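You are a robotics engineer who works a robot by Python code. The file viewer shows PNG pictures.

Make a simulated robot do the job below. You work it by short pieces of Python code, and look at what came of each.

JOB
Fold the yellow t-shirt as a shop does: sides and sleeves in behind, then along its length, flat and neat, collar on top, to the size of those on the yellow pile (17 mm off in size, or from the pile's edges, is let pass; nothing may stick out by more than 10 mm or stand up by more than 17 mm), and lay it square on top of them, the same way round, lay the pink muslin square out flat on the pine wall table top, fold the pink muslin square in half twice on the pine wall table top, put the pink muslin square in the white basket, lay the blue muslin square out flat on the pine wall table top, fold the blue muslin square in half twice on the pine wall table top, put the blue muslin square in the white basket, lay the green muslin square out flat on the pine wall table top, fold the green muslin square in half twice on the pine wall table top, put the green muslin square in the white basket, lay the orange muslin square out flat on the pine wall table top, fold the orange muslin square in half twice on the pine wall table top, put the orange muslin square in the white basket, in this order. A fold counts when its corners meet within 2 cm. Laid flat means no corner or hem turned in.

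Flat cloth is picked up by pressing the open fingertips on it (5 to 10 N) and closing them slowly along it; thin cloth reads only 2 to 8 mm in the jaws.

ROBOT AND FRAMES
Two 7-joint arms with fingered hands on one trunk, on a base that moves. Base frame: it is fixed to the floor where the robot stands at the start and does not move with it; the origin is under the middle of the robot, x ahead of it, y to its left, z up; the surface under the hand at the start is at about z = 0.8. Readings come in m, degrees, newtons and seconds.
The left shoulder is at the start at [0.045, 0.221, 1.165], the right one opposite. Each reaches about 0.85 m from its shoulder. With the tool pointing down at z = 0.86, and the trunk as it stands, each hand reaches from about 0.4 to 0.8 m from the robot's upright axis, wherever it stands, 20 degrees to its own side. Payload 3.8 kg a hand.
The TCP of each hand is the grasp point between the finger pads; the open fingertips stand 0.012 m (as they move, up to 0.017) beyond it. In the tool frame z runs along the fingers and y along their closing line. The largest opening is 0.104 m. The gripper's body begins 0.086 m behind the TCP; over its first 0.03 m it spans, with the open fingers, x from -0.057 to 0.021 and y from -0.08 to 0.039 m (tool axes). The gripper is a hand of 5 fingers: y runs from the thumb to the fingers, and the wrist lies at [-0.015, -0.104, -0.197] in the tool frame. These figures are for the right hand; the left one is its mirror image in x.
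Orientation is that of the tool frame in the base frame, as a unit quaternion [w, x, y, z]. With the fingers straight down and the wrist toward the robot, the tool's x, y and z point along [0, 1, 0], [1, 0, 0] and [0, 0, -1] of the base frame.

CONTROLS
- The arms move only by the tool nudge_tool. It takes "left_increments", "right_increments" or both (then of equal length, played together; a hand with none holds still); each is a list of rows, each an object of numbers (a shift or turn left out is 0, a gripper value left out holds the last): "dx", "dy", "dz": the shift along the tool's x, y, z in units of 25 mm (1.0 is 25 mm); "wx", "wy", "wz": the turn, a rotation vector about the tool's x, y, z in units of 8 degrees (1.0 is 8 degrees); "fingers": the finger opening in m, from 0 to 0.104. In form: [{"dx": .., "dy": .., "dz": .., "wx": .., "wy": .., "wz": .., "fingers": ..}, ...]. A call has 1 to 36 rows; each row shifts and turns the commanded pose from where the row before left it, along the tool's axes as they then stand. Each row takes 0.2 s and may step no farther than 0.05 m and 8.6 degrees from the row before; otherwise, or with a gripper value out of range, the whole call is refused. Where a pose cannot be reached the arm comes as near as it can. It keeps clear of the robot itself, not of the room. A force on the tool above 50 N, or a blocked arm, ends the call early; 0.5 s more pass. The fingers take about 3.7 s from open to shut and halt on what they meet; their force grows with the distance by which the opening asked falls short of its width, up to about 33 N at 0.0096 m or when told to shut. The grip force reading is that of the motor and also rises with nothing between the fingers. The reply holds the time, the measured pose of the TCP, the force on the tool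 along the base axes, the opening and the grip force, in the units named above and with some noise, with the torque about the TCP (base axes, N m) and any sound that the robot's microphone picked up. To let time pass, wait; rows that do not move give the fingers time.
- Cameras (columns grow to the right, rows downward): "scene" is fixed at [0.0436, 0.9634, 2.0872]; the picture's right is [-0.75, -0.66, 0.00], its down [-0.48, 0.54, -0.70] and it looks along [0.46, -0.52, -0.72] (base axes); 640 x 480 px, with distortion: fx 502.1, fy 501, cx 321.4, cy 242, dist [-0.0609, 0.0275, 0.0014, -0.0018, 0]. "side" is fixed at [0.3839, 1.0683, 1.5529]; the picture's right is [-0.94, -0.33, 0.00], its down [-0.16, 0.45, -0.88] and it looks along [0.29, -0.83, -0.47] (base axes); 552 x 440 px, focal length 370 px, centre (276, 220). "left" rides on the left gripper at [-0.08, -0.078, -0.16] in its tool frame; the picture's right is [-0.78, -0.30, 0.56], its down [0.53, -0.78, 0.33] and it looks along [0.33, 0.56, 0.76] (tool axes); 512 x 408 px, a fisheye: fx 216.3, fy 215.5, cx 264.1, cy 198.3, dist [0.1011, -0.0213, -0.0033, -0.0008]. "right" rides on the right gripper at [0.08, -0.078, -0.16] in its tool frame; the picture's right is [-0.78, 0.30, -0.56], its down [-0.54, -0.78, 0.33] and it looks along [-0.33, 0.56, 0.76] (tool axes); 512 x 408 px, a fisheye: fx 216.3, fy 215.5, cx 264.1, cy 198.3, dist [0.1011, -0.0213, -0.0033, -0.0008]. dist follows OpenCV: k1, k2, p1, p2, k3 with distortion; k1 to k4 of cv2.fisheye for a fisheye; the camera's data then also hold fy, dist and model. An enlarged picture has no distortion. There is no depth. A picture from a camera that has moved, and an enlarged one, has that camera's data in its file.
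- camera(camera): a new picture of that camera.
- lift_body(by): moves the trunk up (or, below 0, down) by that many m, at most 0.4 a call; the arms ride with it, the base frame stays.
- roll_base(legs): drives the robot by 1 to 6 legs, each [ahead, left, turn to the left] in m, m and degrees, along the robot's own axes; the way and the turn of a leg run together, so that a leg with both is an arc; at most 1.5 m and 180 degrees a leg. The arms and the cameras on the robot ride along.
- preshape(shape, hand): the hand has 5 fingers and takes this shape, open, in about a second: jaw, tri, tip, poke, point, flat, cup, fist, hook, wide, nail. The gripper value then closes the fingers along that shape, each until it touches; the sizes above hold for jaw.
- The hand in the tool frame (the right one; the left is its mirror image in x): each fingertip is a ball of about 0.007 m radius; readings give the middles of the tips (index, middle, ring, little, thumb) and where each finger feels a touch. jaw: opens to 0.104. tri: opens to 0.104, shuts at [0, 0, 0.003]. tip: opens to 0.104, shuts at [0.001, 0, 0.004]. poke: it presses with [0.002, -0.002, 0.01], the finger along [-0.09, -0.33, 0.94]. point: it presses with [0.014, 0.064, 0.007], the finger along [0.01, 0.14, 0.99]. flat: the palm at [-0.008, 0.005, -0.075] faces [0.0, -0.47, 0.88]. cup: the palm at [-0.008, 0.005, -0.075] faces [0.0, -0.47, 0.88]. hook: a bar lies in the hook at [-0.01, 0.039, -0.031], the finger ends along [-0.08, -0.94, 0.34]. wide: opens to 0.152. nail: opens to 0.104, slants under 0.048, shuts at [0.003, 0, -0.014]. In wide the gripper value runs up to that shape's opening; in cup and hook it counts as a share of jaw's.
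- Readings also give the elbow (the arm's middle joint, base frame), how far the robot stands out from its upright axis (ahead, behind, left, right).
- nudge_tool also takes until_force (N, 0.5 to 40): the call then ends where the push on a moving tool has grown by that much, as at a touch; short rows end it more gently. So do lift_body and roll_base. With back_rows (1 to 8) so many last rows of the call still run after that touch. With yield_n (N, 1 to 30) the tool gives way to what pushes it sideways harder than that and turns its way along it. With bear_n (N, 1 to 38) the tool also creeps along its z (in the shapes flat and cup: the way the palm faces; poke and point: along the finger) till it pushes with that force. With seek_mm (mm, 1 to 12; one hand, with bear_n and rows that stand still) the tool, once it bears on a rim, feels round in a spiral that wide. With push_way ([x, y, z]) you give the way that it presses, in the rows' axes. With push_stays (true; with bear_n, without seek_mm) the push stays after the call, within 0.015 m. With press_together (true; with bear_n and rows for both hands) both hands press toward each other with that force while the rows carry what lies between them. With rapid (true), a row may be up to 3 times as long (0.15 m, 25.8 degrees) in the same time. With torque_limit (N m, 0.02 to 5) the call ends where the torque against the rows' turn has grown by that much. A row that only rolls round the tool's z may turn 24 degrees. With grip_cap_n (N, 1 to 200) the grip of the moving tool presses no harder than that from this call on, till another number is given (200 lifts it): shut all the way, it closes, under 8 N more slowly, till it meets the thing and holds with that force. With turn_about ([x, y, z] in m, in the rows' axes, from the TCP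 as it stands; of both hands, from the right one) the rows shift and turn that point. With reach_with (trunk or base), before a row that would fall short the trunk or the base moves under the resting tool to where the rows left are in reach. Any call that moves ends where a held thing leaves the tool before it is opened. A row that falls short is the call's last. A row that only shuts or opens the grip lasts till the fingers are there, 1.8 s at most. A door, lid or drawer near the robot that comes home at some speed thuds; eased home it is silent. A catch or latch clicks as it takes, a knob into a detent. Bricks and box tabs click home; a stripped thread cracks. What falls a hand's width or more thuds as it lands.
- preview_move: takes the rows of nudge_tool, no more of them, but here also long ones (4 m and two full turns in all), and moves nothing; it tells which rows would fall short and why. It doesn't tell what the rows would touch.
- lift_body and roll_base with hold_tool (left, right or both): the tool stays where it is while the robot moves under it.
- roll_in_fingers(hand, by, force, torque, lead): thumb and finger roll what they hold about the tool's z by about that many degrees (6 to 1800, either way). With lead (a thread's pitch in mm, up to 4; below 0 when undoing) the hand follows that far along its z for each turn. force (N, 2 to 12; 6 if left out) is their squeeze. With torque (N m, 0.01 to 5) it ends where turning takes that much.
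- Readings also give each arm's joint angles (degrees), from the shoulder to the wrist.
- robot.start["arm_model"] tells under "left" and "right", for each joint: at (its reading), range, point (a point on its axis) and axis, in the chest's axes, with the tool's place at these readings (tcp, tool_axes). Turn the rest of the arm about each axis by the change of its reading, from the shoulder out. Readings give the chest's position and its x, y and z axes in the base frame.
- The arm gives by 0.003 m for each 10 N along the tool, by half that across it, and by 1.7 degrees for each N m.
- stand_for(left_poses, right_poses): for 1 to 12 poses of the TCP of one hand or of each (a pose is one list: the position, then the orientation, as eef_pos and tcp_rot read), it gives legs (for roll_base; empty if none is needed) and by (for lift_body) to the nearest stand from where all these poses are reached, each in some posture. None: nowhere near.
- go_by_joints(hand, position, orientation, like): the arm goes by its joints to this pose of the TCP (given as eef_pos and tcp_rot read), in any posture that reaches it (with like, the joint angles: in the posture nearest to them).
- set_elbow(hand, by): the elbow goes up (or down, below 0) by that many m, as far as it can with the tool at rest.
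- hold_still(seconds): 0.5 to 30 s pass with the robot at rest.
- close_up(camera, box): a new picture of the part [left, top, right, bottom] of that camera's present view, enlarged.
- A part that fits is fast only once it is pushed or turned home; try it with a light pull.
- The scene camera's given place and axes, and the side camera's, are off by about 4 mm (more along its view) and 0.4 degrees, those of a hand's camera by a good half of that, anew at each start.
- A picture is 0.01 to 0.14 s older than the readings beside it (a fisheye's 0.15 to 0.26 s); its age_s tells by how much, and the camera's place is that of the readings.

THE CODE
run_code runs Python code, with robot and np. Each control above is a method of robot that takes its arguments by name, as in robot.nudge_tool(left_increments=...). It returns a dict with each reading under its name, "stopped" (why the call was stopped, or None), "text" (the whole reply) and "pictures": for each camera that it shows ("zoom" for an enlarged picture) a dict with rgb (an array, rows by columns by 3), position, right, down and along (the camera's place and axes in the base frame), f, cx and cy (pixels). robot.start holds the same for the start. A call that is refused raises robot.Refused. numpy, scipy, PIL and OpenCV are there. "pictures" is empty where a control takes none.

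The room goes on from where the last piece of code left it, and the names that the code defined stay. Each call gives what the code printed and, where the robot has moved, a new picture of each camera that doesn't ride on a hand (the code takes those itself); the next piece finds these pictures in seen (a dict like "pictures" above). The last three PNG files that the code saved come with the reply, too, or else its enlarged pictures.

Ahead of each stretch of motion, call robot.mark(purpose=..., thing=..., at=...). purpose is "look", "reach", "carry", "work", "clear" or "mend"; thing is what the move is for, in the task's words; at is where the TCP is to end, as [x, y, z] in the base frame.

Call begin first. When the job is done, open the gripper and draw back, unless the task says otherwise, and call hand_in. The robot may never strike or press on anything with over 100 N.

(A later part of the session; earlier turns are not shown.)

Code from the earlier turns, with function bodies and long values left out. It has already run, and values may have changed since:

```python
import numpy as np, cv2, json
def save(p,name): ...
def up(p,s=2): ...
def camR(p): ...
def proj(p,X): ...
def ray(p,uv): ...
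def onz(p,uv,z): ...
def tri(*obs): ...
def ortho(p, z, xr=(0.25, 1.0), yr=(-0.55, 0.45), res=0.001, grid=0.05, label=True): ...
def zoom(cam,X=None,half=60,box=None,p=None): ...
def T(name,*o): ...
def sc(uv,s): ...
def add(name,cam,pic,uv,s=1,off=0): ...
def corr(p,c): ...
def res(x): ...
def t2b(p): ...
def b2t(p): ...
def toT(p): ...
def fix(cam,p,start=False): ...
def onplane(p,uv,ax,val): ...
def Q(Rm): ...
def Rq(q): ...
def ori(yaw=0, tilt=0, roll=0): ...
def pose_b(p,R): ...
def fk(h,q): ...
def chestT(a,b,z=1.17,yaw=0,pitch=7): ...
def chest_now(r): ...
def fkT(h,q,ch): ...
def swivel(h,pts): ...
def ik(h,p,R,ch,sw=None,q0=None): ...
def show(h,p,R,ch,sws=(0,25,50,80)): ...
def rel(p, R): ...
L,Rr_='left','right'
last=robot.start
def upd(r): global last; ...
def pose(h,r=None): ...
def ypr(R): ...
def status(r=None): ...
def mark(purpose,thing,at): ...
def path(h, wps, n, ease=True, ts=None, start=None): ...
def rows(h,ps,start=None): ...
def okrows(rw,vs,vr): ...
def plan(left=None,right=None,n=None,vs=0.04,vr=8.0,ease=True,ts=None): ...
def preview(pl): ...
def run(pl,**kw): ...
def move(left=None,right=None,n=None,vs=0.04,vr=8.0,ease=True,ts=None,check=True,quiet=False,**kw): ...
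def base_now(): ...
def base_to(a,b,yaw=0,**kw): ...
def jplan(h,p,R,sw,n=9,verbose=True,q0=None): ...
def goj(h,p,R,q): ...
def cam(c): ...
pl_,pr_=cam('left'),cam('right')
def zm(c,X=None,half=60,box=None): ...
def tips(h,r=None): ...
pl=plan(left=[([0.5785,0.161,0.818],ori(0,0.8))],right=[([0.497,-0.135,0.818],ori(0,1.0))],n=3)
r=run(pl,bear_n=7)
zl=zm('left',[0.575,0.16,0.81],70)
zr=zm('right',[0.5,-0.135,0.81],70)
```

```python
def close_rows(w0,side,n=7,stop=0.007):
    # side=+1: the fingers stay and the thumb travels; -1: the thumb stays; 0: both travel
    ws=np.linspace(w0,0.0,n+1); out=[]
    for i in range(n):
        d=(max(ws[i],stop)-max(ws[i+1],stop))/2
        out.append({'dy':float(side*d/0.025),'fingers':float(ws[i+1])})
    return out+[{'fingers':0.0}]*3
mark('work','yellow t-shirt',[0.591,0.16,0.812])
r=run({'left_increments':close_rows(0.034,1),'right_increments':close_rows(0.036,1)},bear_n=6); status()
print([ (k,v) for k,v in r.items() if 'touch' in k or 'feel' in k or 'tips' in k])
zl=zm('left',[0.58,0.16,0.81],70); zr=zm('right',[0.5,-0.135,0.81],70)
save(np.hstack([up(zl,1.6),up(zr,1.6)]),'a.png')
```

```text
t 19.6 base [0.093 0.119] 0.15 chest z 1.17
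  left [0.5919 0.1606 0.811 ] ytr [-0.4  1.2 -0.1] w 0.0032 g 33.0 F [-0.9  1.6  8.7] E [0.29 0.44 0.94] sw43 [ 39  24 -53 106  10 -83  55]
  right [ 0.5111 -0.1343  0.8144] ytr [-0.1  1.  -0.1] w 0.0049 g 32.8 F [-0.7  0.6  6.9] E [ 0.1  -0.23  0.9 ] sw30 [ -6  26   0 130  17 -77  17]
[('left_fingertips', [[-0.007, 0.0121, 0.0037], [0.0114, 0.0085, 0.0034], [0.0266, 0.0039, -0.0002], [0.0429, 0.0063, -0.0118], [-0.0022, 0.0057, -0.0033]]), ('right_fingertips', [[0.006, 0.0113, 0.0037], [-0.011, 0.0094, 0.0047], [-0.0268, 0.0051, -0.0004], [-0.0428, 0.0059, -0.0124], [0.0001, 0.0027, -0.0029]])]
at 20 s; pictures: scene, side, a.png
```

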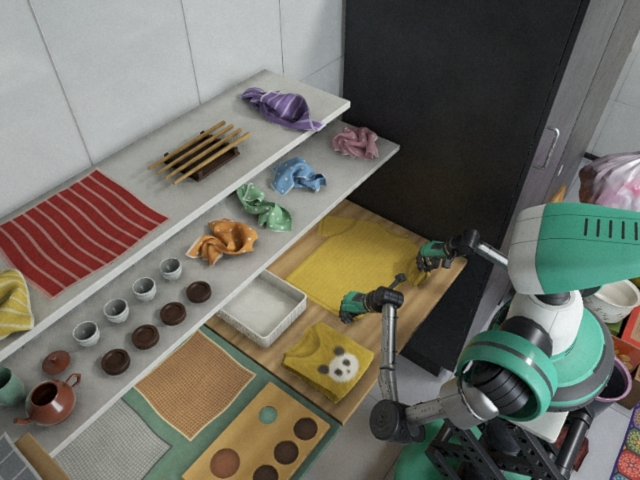

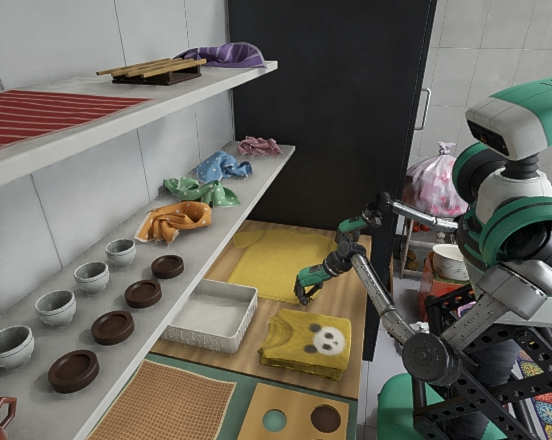

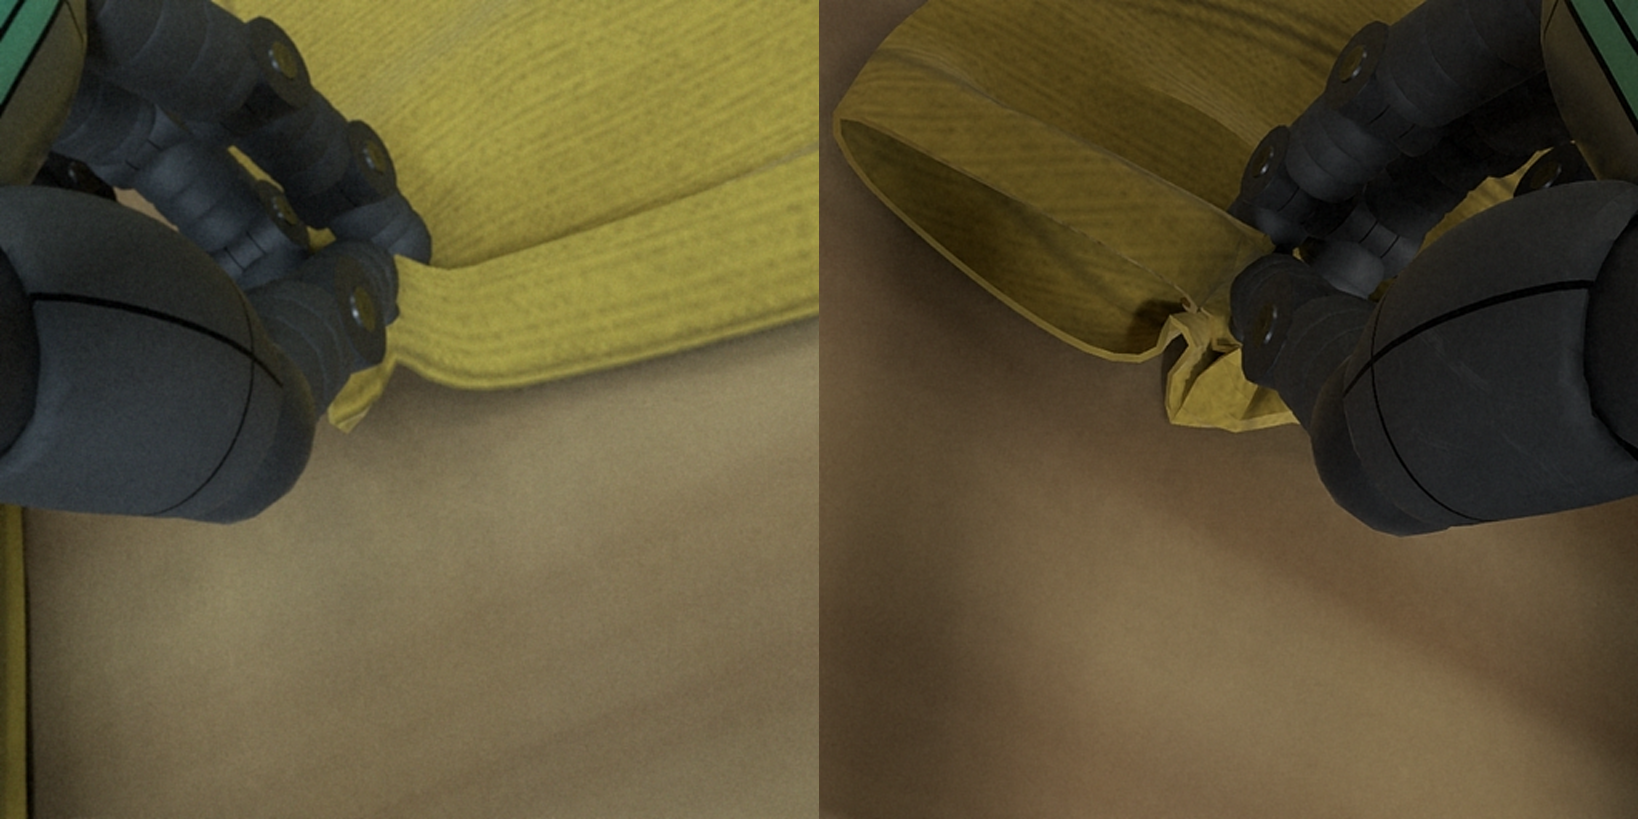

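```python
mark('work','yellow t-shirt',[0.66,0.16,0.825])
move(left=[([0.598,0.160,0.830],ori(0,-4)),([0.622,0.160,0.843],ori(0,-15,4))],
     right=[([0.535,-0.135,0.860],ori(0,-2)),([0.615,-0.135,0.897],ori(0,-8))],ts=[0.45,1],n=9)
def look(X=(0.68,0.0,0.81),hs=105,hd=80,hands=True):
    global Z
    Z={'scene':zm('scene',X,hs),'side':zm('side',X,hd)}
    save(np.hstack([cv2.resize(Z['scene']['rgb'],(880,660),interpolation=cv2.INTER_CUBIC),cv2.resize(Z['side']['rgb'],(828,660),interpolation=cv2.INTER_CUBIC)]),'a.png')
    if hands:
        Z['left'],Z['right']=cam('left'),cam('right'); save(np.hstack([up(Z['left'],1.7),up(Z['right'],1.7)]),'b.png')
look()
```

```text
t 22.0 base [0.093 0.119] 0.15 chest z 1.17
  left [0.6221 0.1597 0.8388] ytr [ -0.1 -15.6   3.9] w 0.0018 g 32.6 F [ 0.3 -0.  -0.2] E [0.35 0.39 0.97] sw41 [ 52  14 -48  88  24 -96  44]
  right [ 0.6162 -0.1352  0.8934] ytr [ 0.1 -8.5  0.3] w 0.0014 g 32.8 F [-0.3  0.   0.1] E [ 0.27 -0.22  0.93] sw27 [ 31  25  -8 108  25 -98  15]
at 22 s; pictures: scene, side, a.png, b.png
```

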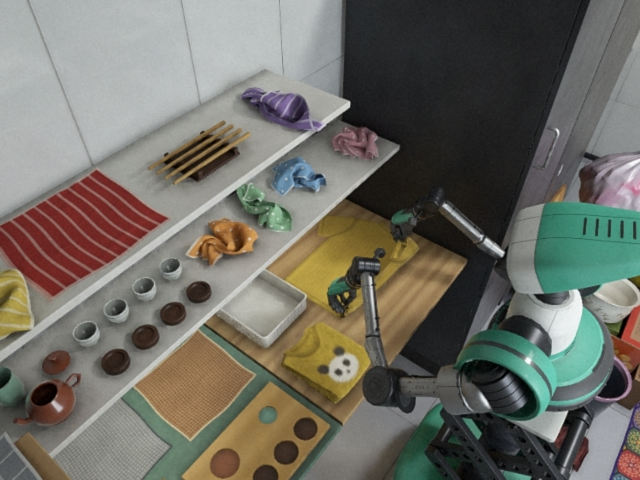

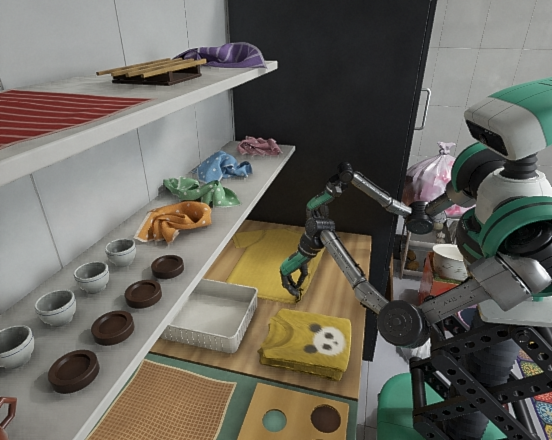

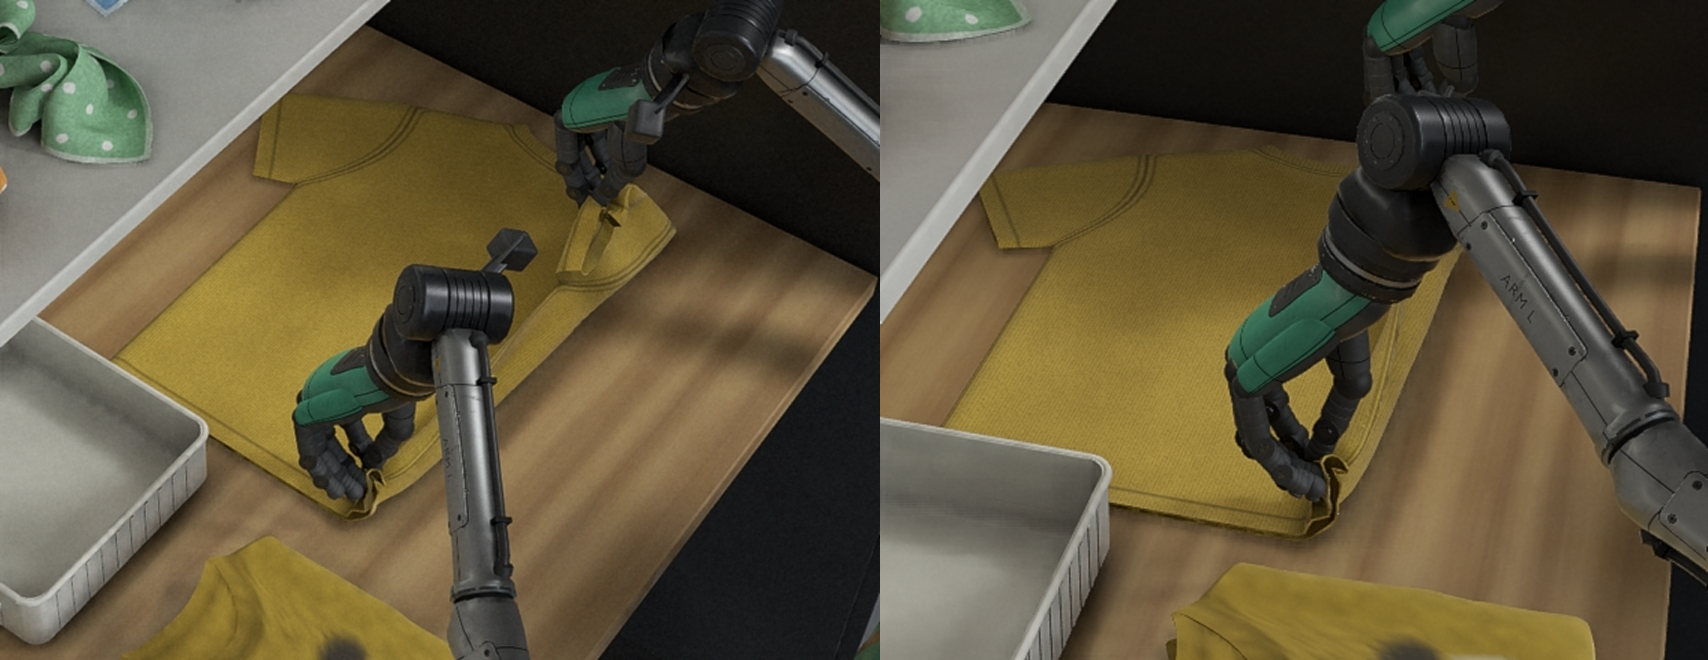

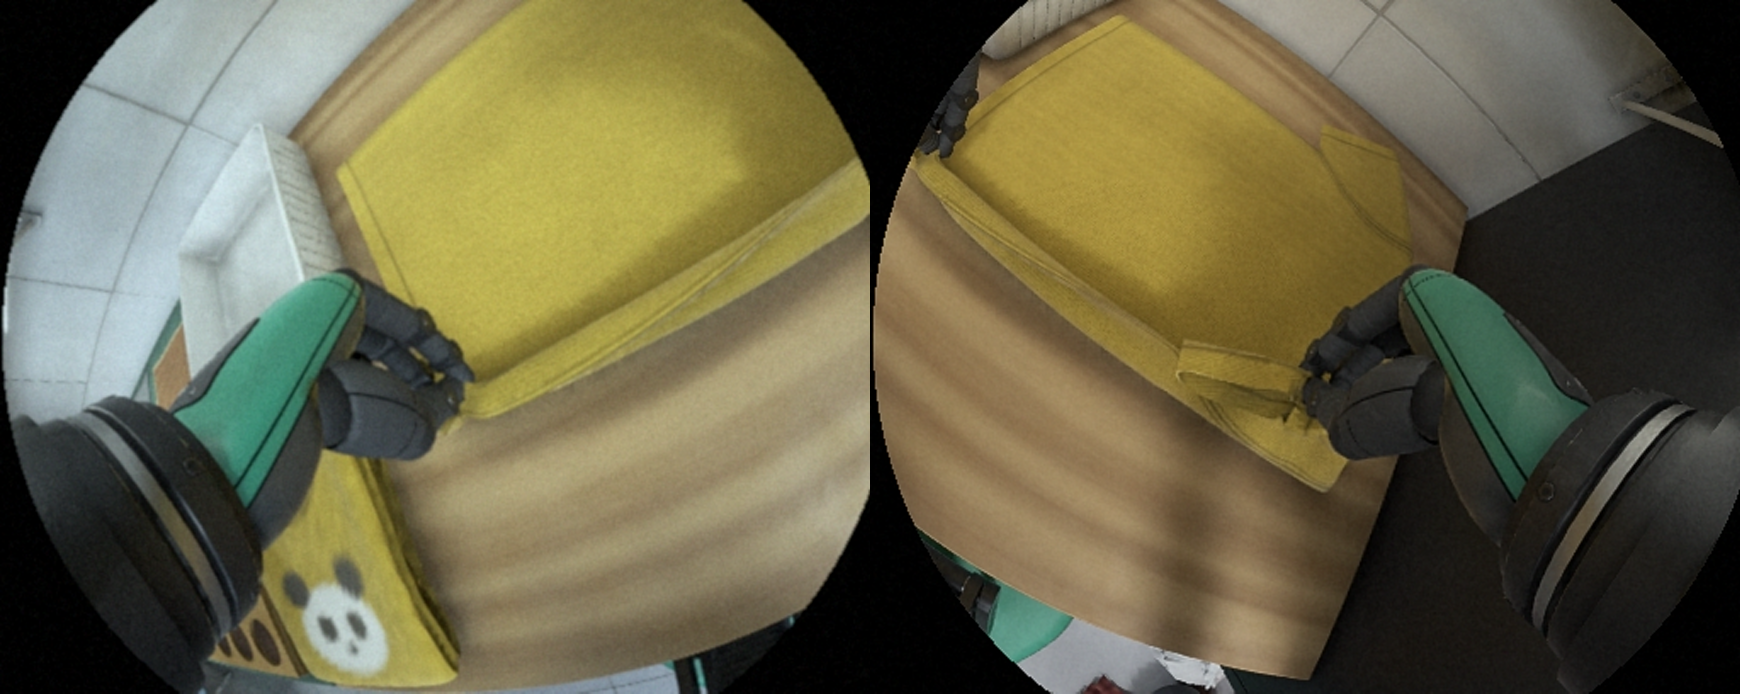

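```python
move(left=[([0.648,0.160,0.836],ori(0,-27,8)),([0.666,0.160,0.826],ori(0,-35,10))],
     right=[([0.690,-0.135,0.868],ori(0,-16)),([0.732,-0.135,0.830],ori(0,-22))],ts=[0.55,1],n=8)
look()
def orth2(ps,z=0.806,ar=(0.42,1.0),br=(-0.30,0.26),res=0.0008,name='c.png',grid=0.05):
    save(np.hstack([ortho(p,z,ar,br,res,grid) for p in ps]),name)
orth2([Z['scene'],Z['left'],Z['right']],ar=(0.55,0.9),res=0.0009)
```

```text
t 24.6 base [0.093 0.119] 0.15 chest z 1.17
  left [0.6659 0.1609 0.8257] ytr [  0.1 -35.1  10. ] w 0.0018 g 32.9 F [ 0.8 -0.4 -0.4] E [0.41 0.3  1.07] sw49 [ 74  -4 -55  36  38 -94  32]
  right [ 0.7319 -0.135   0.8292] ytr [  0.  -21.9   0. ] w 0.0014 g 33.2 F [-0.2 -0.1  0. ] E [ 0.38 -0.16  1.02] sw23 [ 61  14 -18  50  22 -85   4]
at 25 s; pictures: scene, side, a.png, b.png, c.png
```

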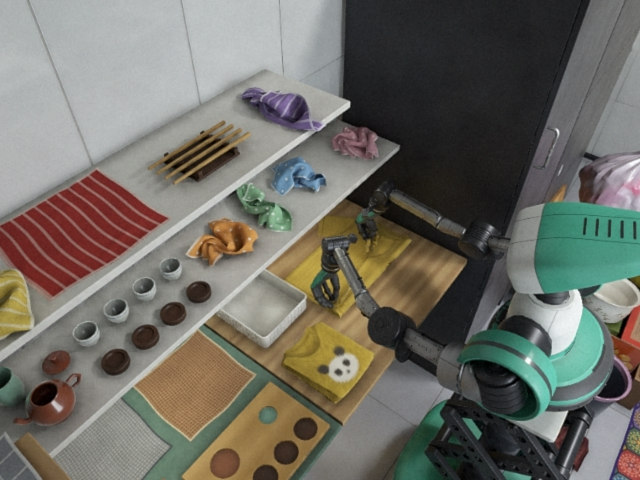

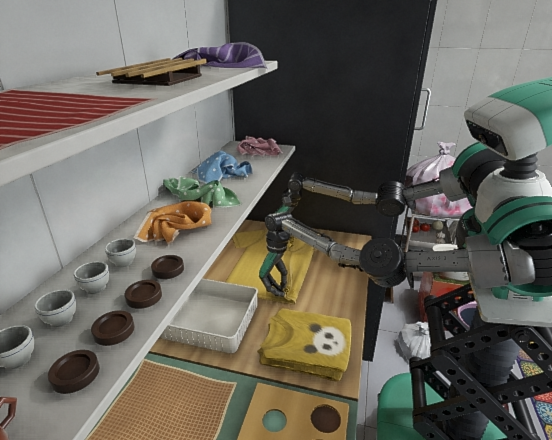

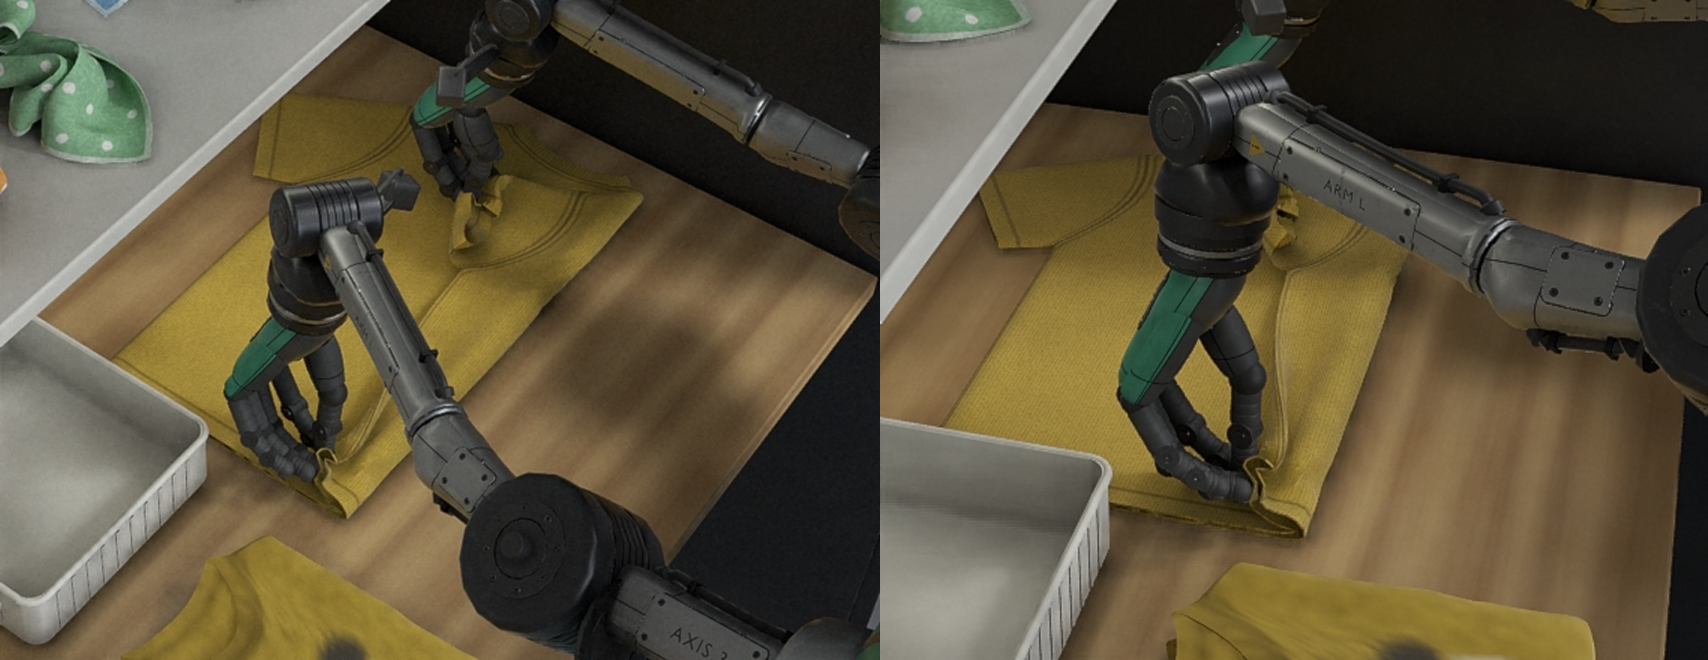

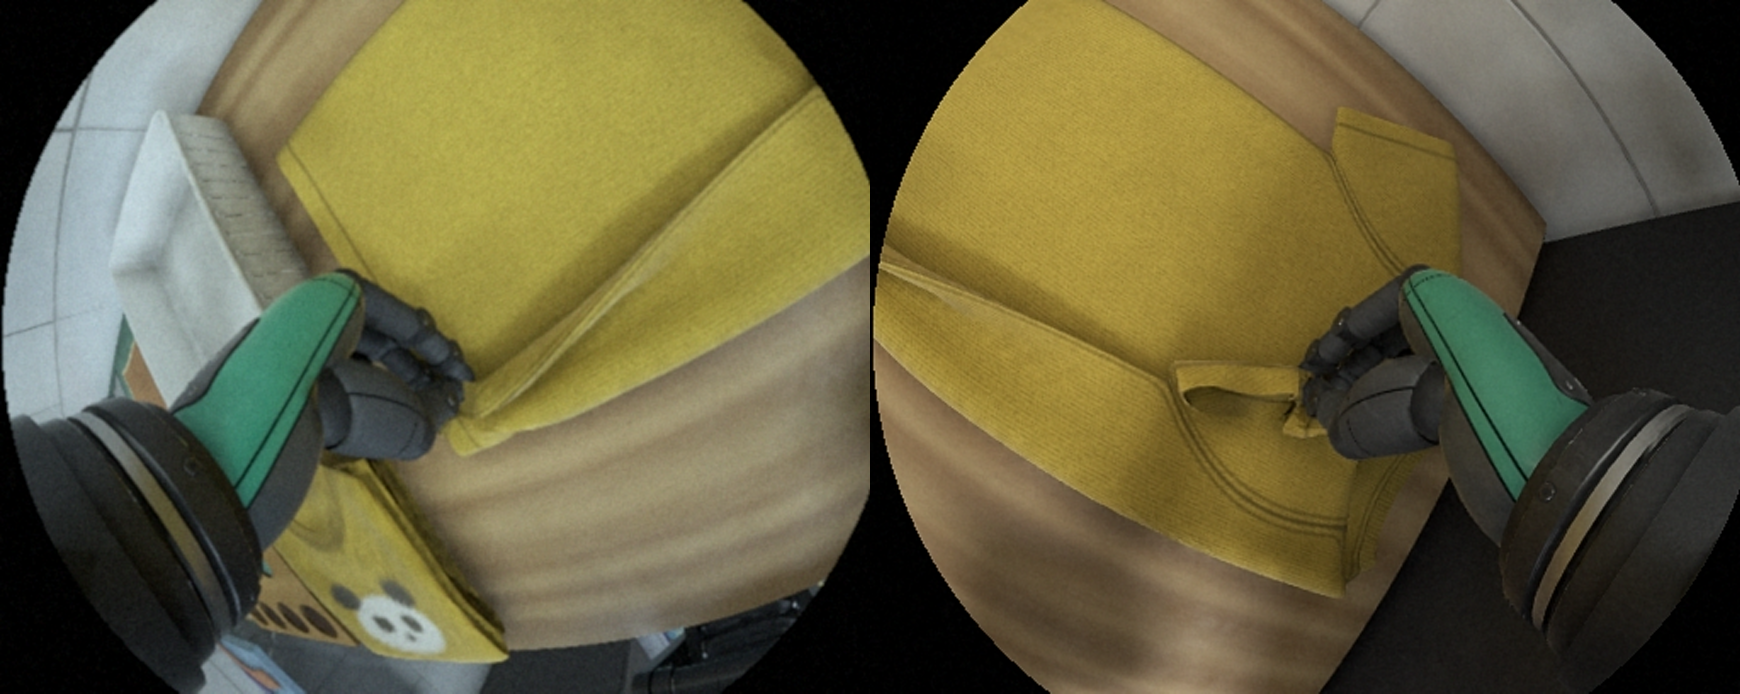

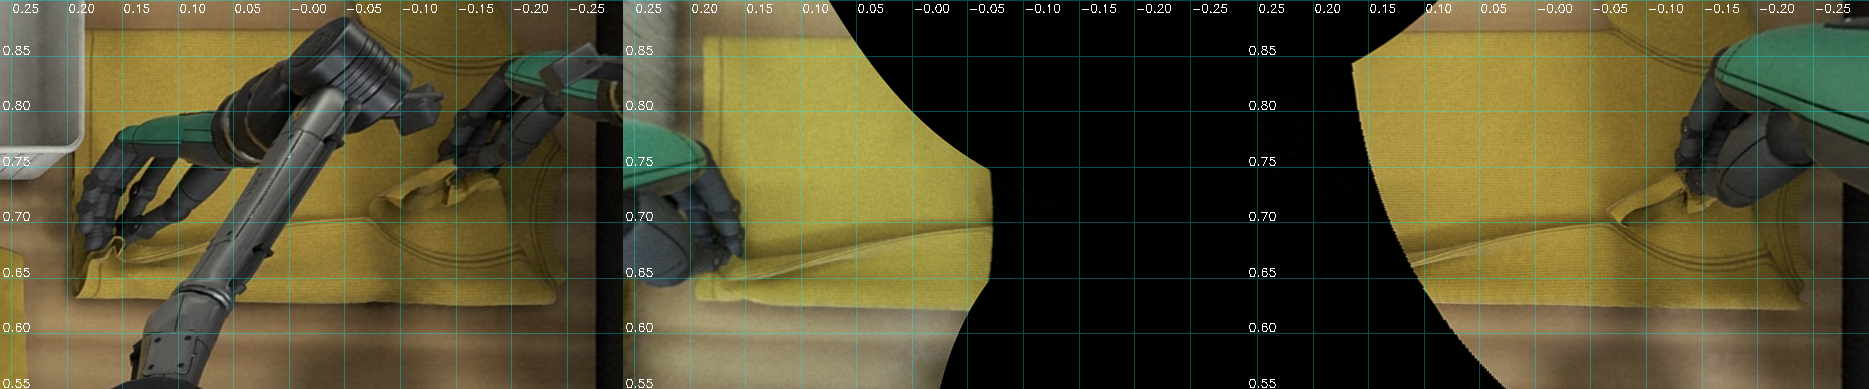

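```python
mark('clear','yellow t-shirt',[0.71,0.155,0.83])
def with_open(pl,w,n0=3):
    for k in pl:
        ww=w[k.split('_')[0]] if isinstance(w,dict) else w
        pl[k]=[{'fingers':ww} for _ in range(n0)]+pl[k]
    return pl
pl=plan(left=[([0.690,0.158,0.824],ori(0,-22,10)),([0.712,0.155,0.824],ori(0,-10,10))],
        right=[([0.765,-0.135,0.828],ori(0,-13)),([0.795,-0.135,0.828],ori(0,-5))],ts=[0.5,1],n=7)
pl=with_open(pl,0.018,4); print(preview(pl))
run(pl); status(); look(); orth2([Z['scene'],Z['left'],Z['right']],ar=(0.55,0.9),res=0.0009)
```

```text
every row is in reach
t 28.1 base [0.093 0.119] 0.15 chest z 1.17
  left [0.7115 0.1543 0.8239] ytr [ -0.  -10.1  10. ] w 0.0185 g 0.1 F [ 0.3  0.2 -0.3] E [0.4  0.35 1.03] sw56 [ 68   7 -64  61  28 -81  45]
  right [ 0.7954 -0.1353  0.8283] ytr [-0.3 -5.1 -0.1] w 0.0185 g 0.2 F [-0.4 -0.2  0. ] E [ 0.38 -0.16  1.02] sw22 [ 60  13 -17  48  20 -66   4]
at 28 s; pictures: scene, side, a.png, b.png, c.png
```

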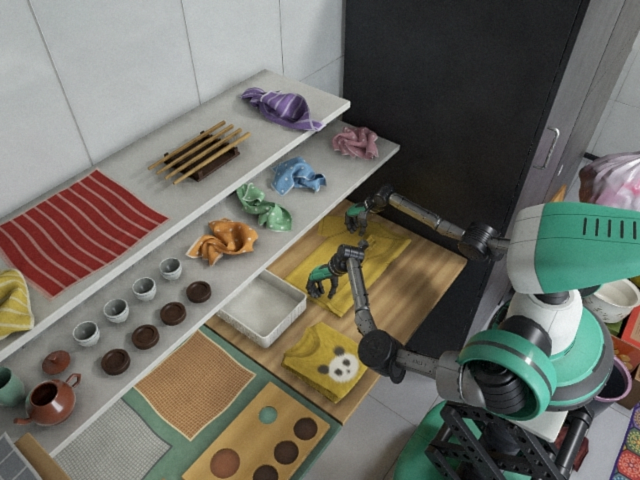

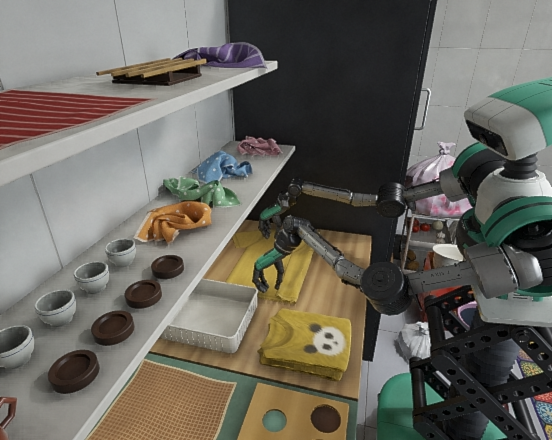

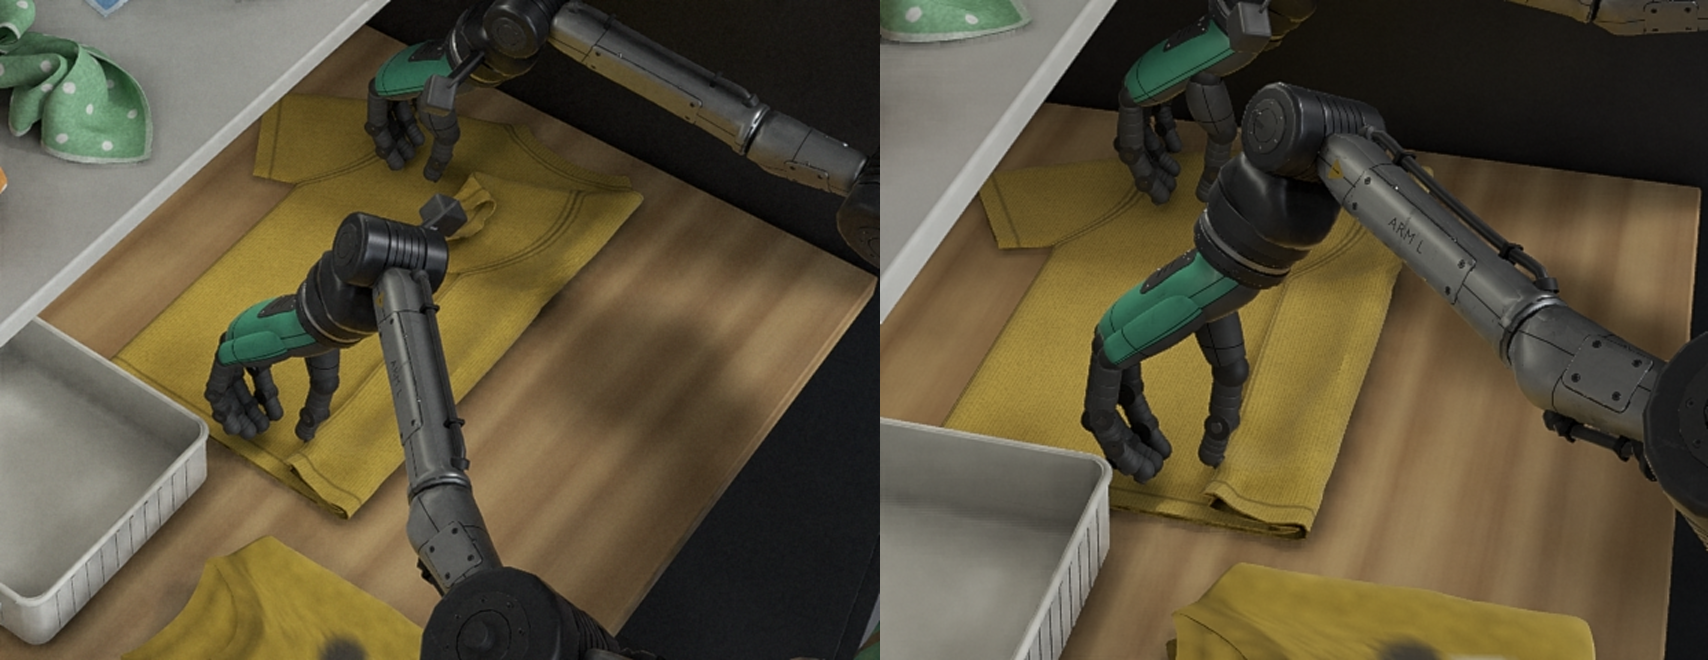

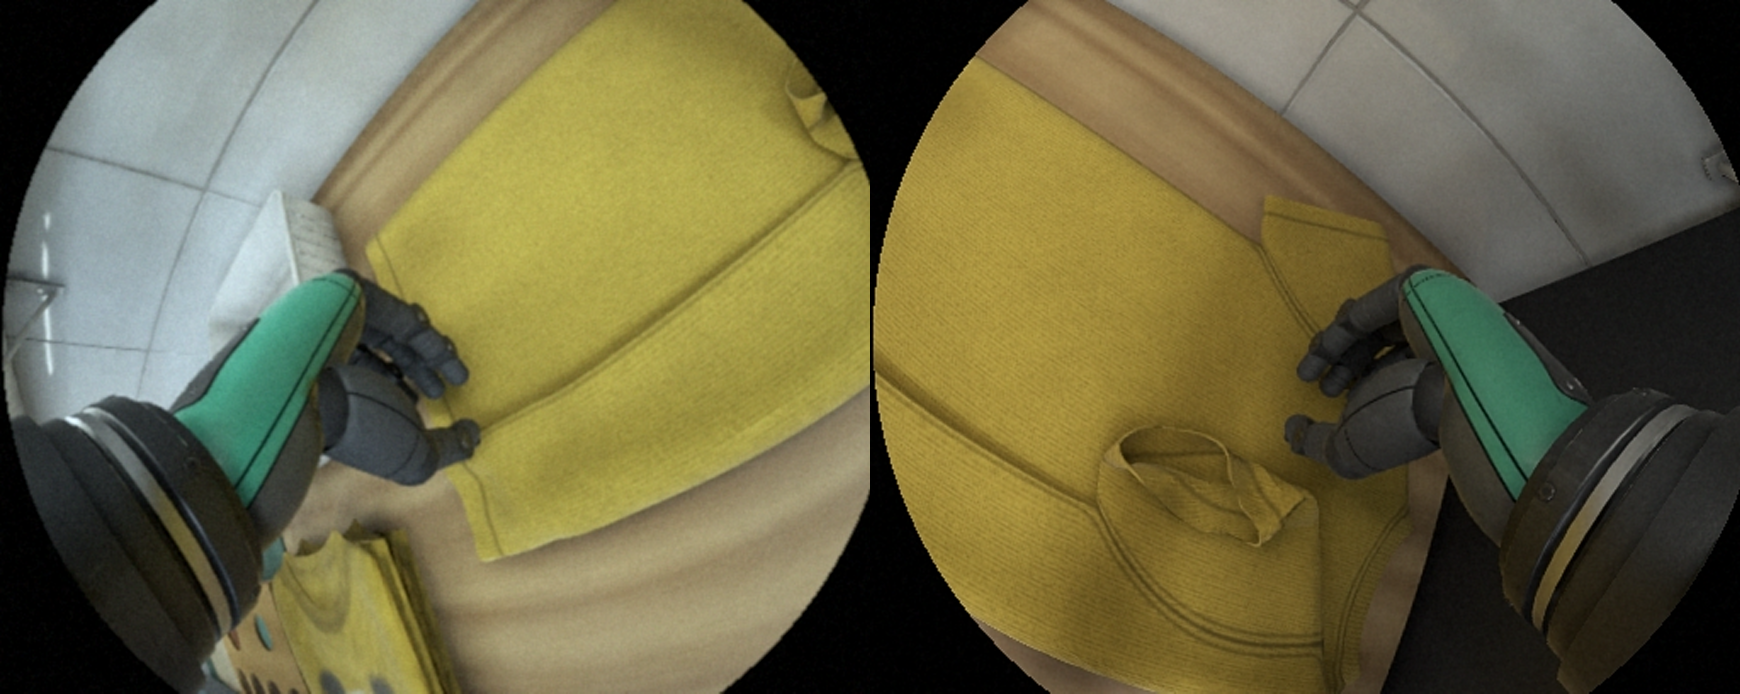

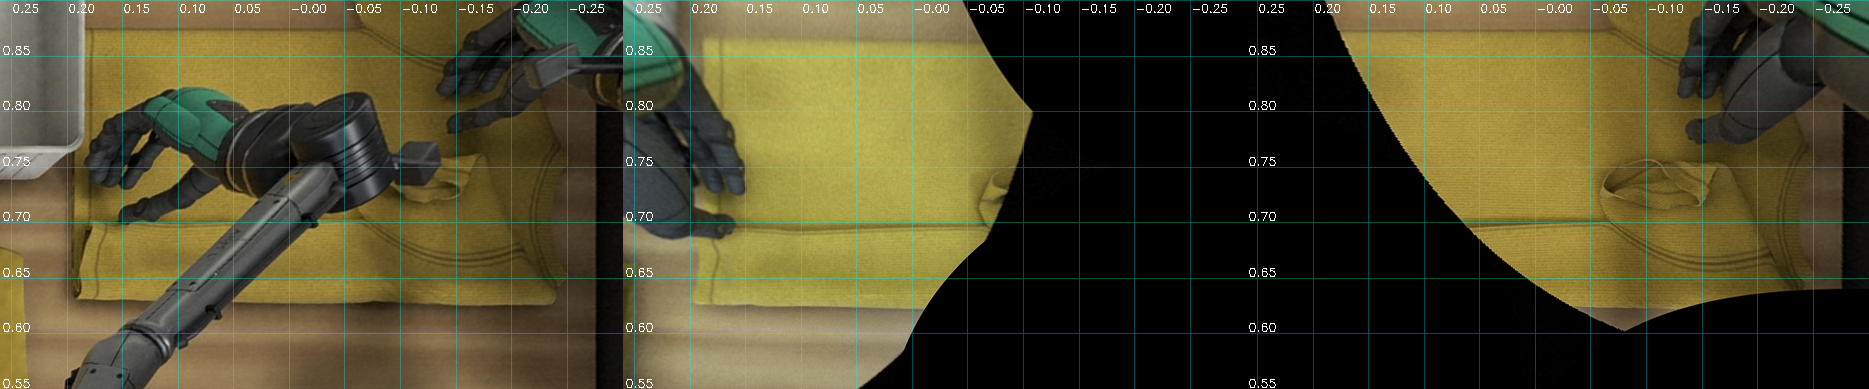

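```python
zr=zm('right',[0.735,-0.12,0.812],60); zs=zm('scene',[0.735,-0.12,0.812],40); zd=zm('side',[0.68,0.17,0.81],35); zl=zm('left',[0.72,-0.11,0.812],40)
save(np.hstack([up(zr,1.7),cv2.resize(zs['rgb'],(1160,870),interpolation=cv2.INTER_CUBIC)]) if zr['rgb'].shape[0]==512 else up(zr,2),'a.png'); save(up(zd,1.8),'b.png'); save(up(zl,2),'c.png'); print(zr['rgb'].shape)
```

```text
(512, 512, 3)
at 28 s; pictures: b.png, c.png
```

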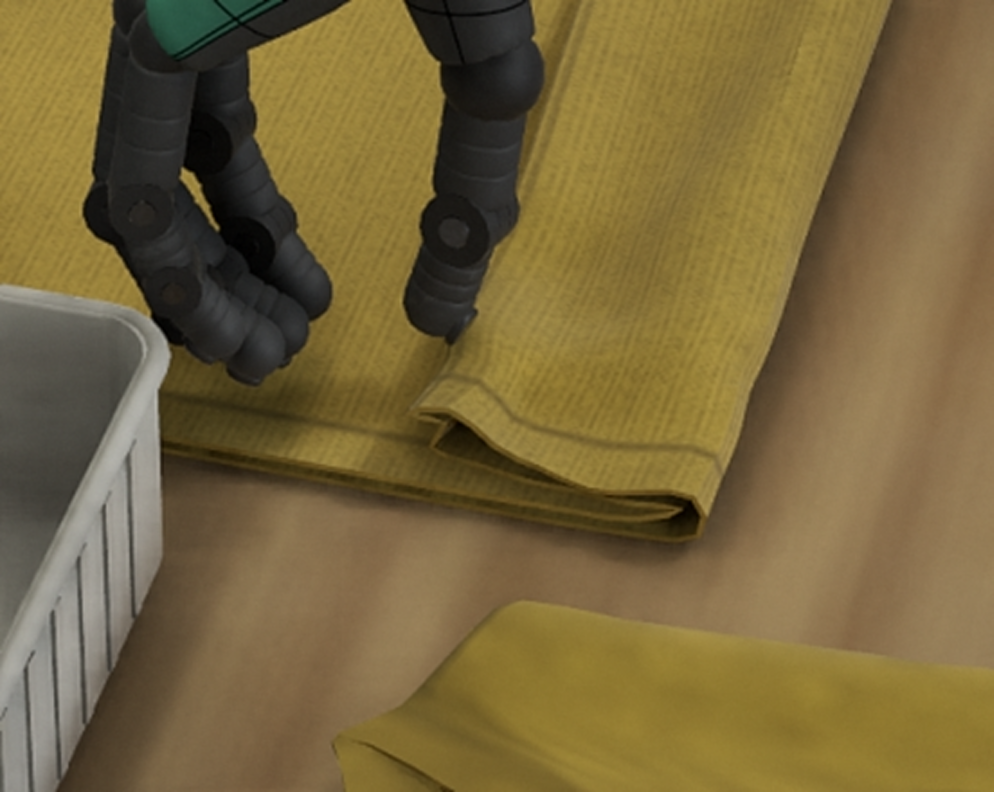

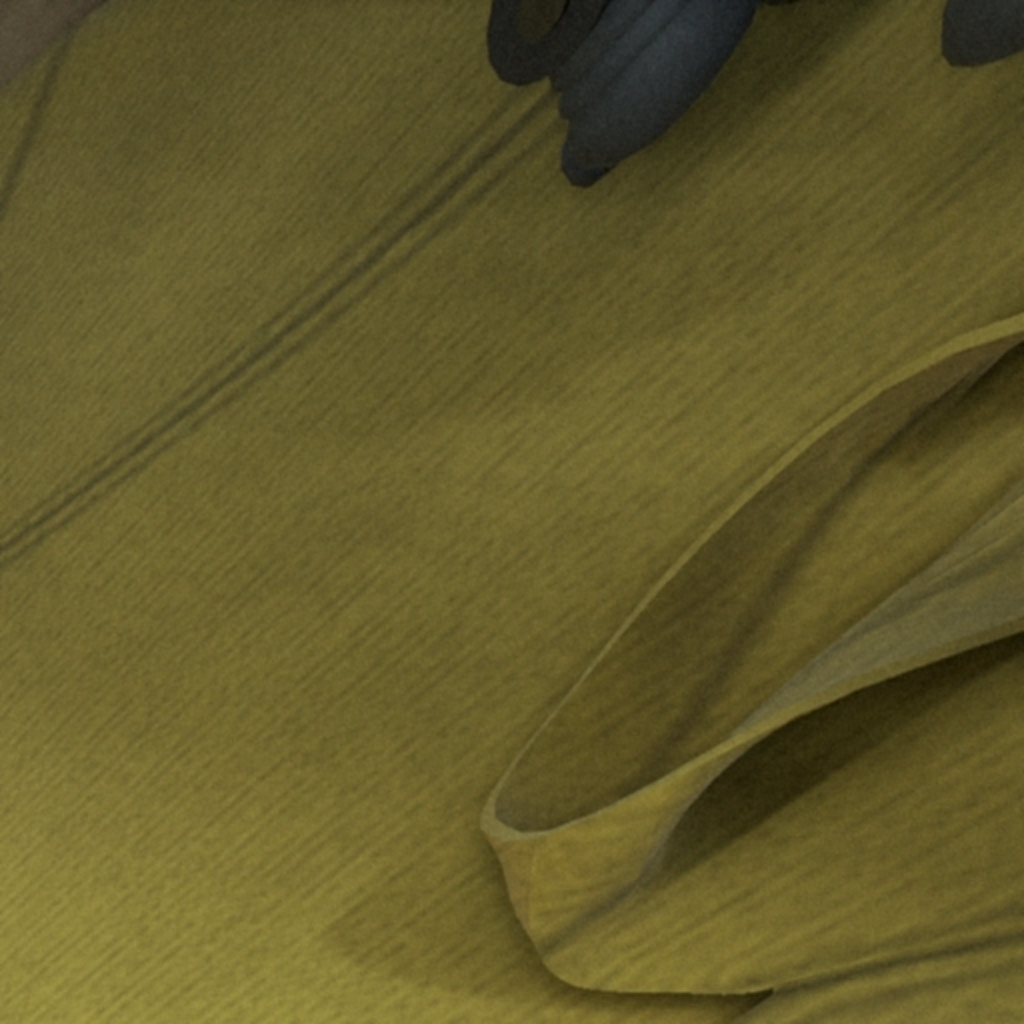

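```python
save(np.hstack([up(zr,1.7),cv2.resize(zs['rgb'],(1160,870),interpolation=cv2.INTER_CUBIC)]),'d.png')
```

```text
at 28 s; pictures: none, as the robot has not moved
```

View /workdir/runs/start0/d.png

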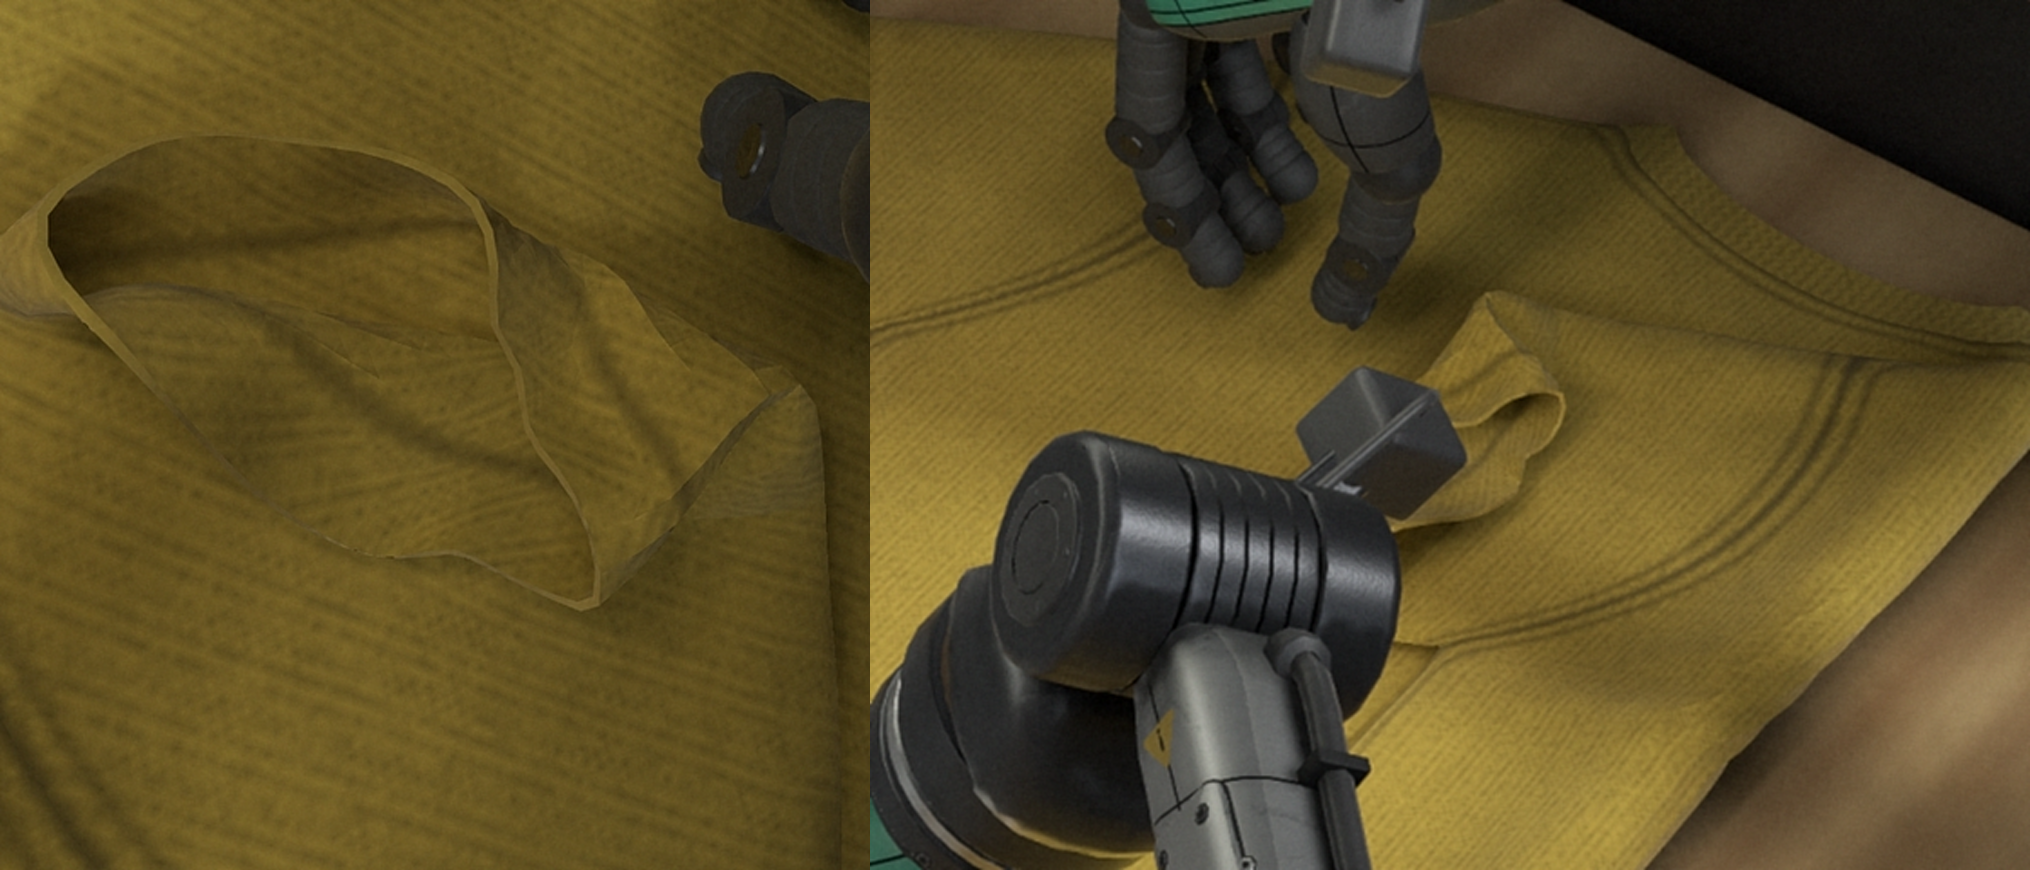

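```python
mark('mend','yellow t-shirt',[0.81,-0.125,0.822])
move(left=[([0.71,0.145,0.85],ori(0,-3,5)),([0.71,0.14,0.86],ori(0,0,3)),([0.71,0.14,0.86],ori(0,0,3),0.034)],
     right=[([0.765,-0.13,0.858],ori(0,0,3)),([0.70,-0.123,0.852],ori(0,3,6)),([0.682,-0.123,0.823],ori(0,4,6))],n=9,quiet=True)
move(right=[([0.74,-0.125,0.8215],ori(0,4,6)),([0.812,-0.128,0.821],ori(0,4,6))],n=10)
look(); orth2([Z['scene'],Z['left'],Z['right']],ar=(0.55,0.9),res=0.0009)
```

```text
t 32.9 base [0.093 0.119] 0.15 chest z 1.17
  left [0.7107 0.1398 0.8606] ytr [0.1 0.  3. ] w 0.0322 g 0.1 F [-0.1  0.1 -0.3] E [0.39 0.39 1.03] sw57 [ 65  14 -63  77  25 -78  52]
  right [ 0.8121 -0.1287  0.8219] ytr [-0.   3.8  5.9] w 0.0182 g 0.1 F [-0.4 -0.7  0.1] E [ 0.37 -0.16  1.  ] sw20 [ 55  14 -14  51  23 -56   3]
at 33 s; pictures: scene, side, a.png, b.png, c.png
```

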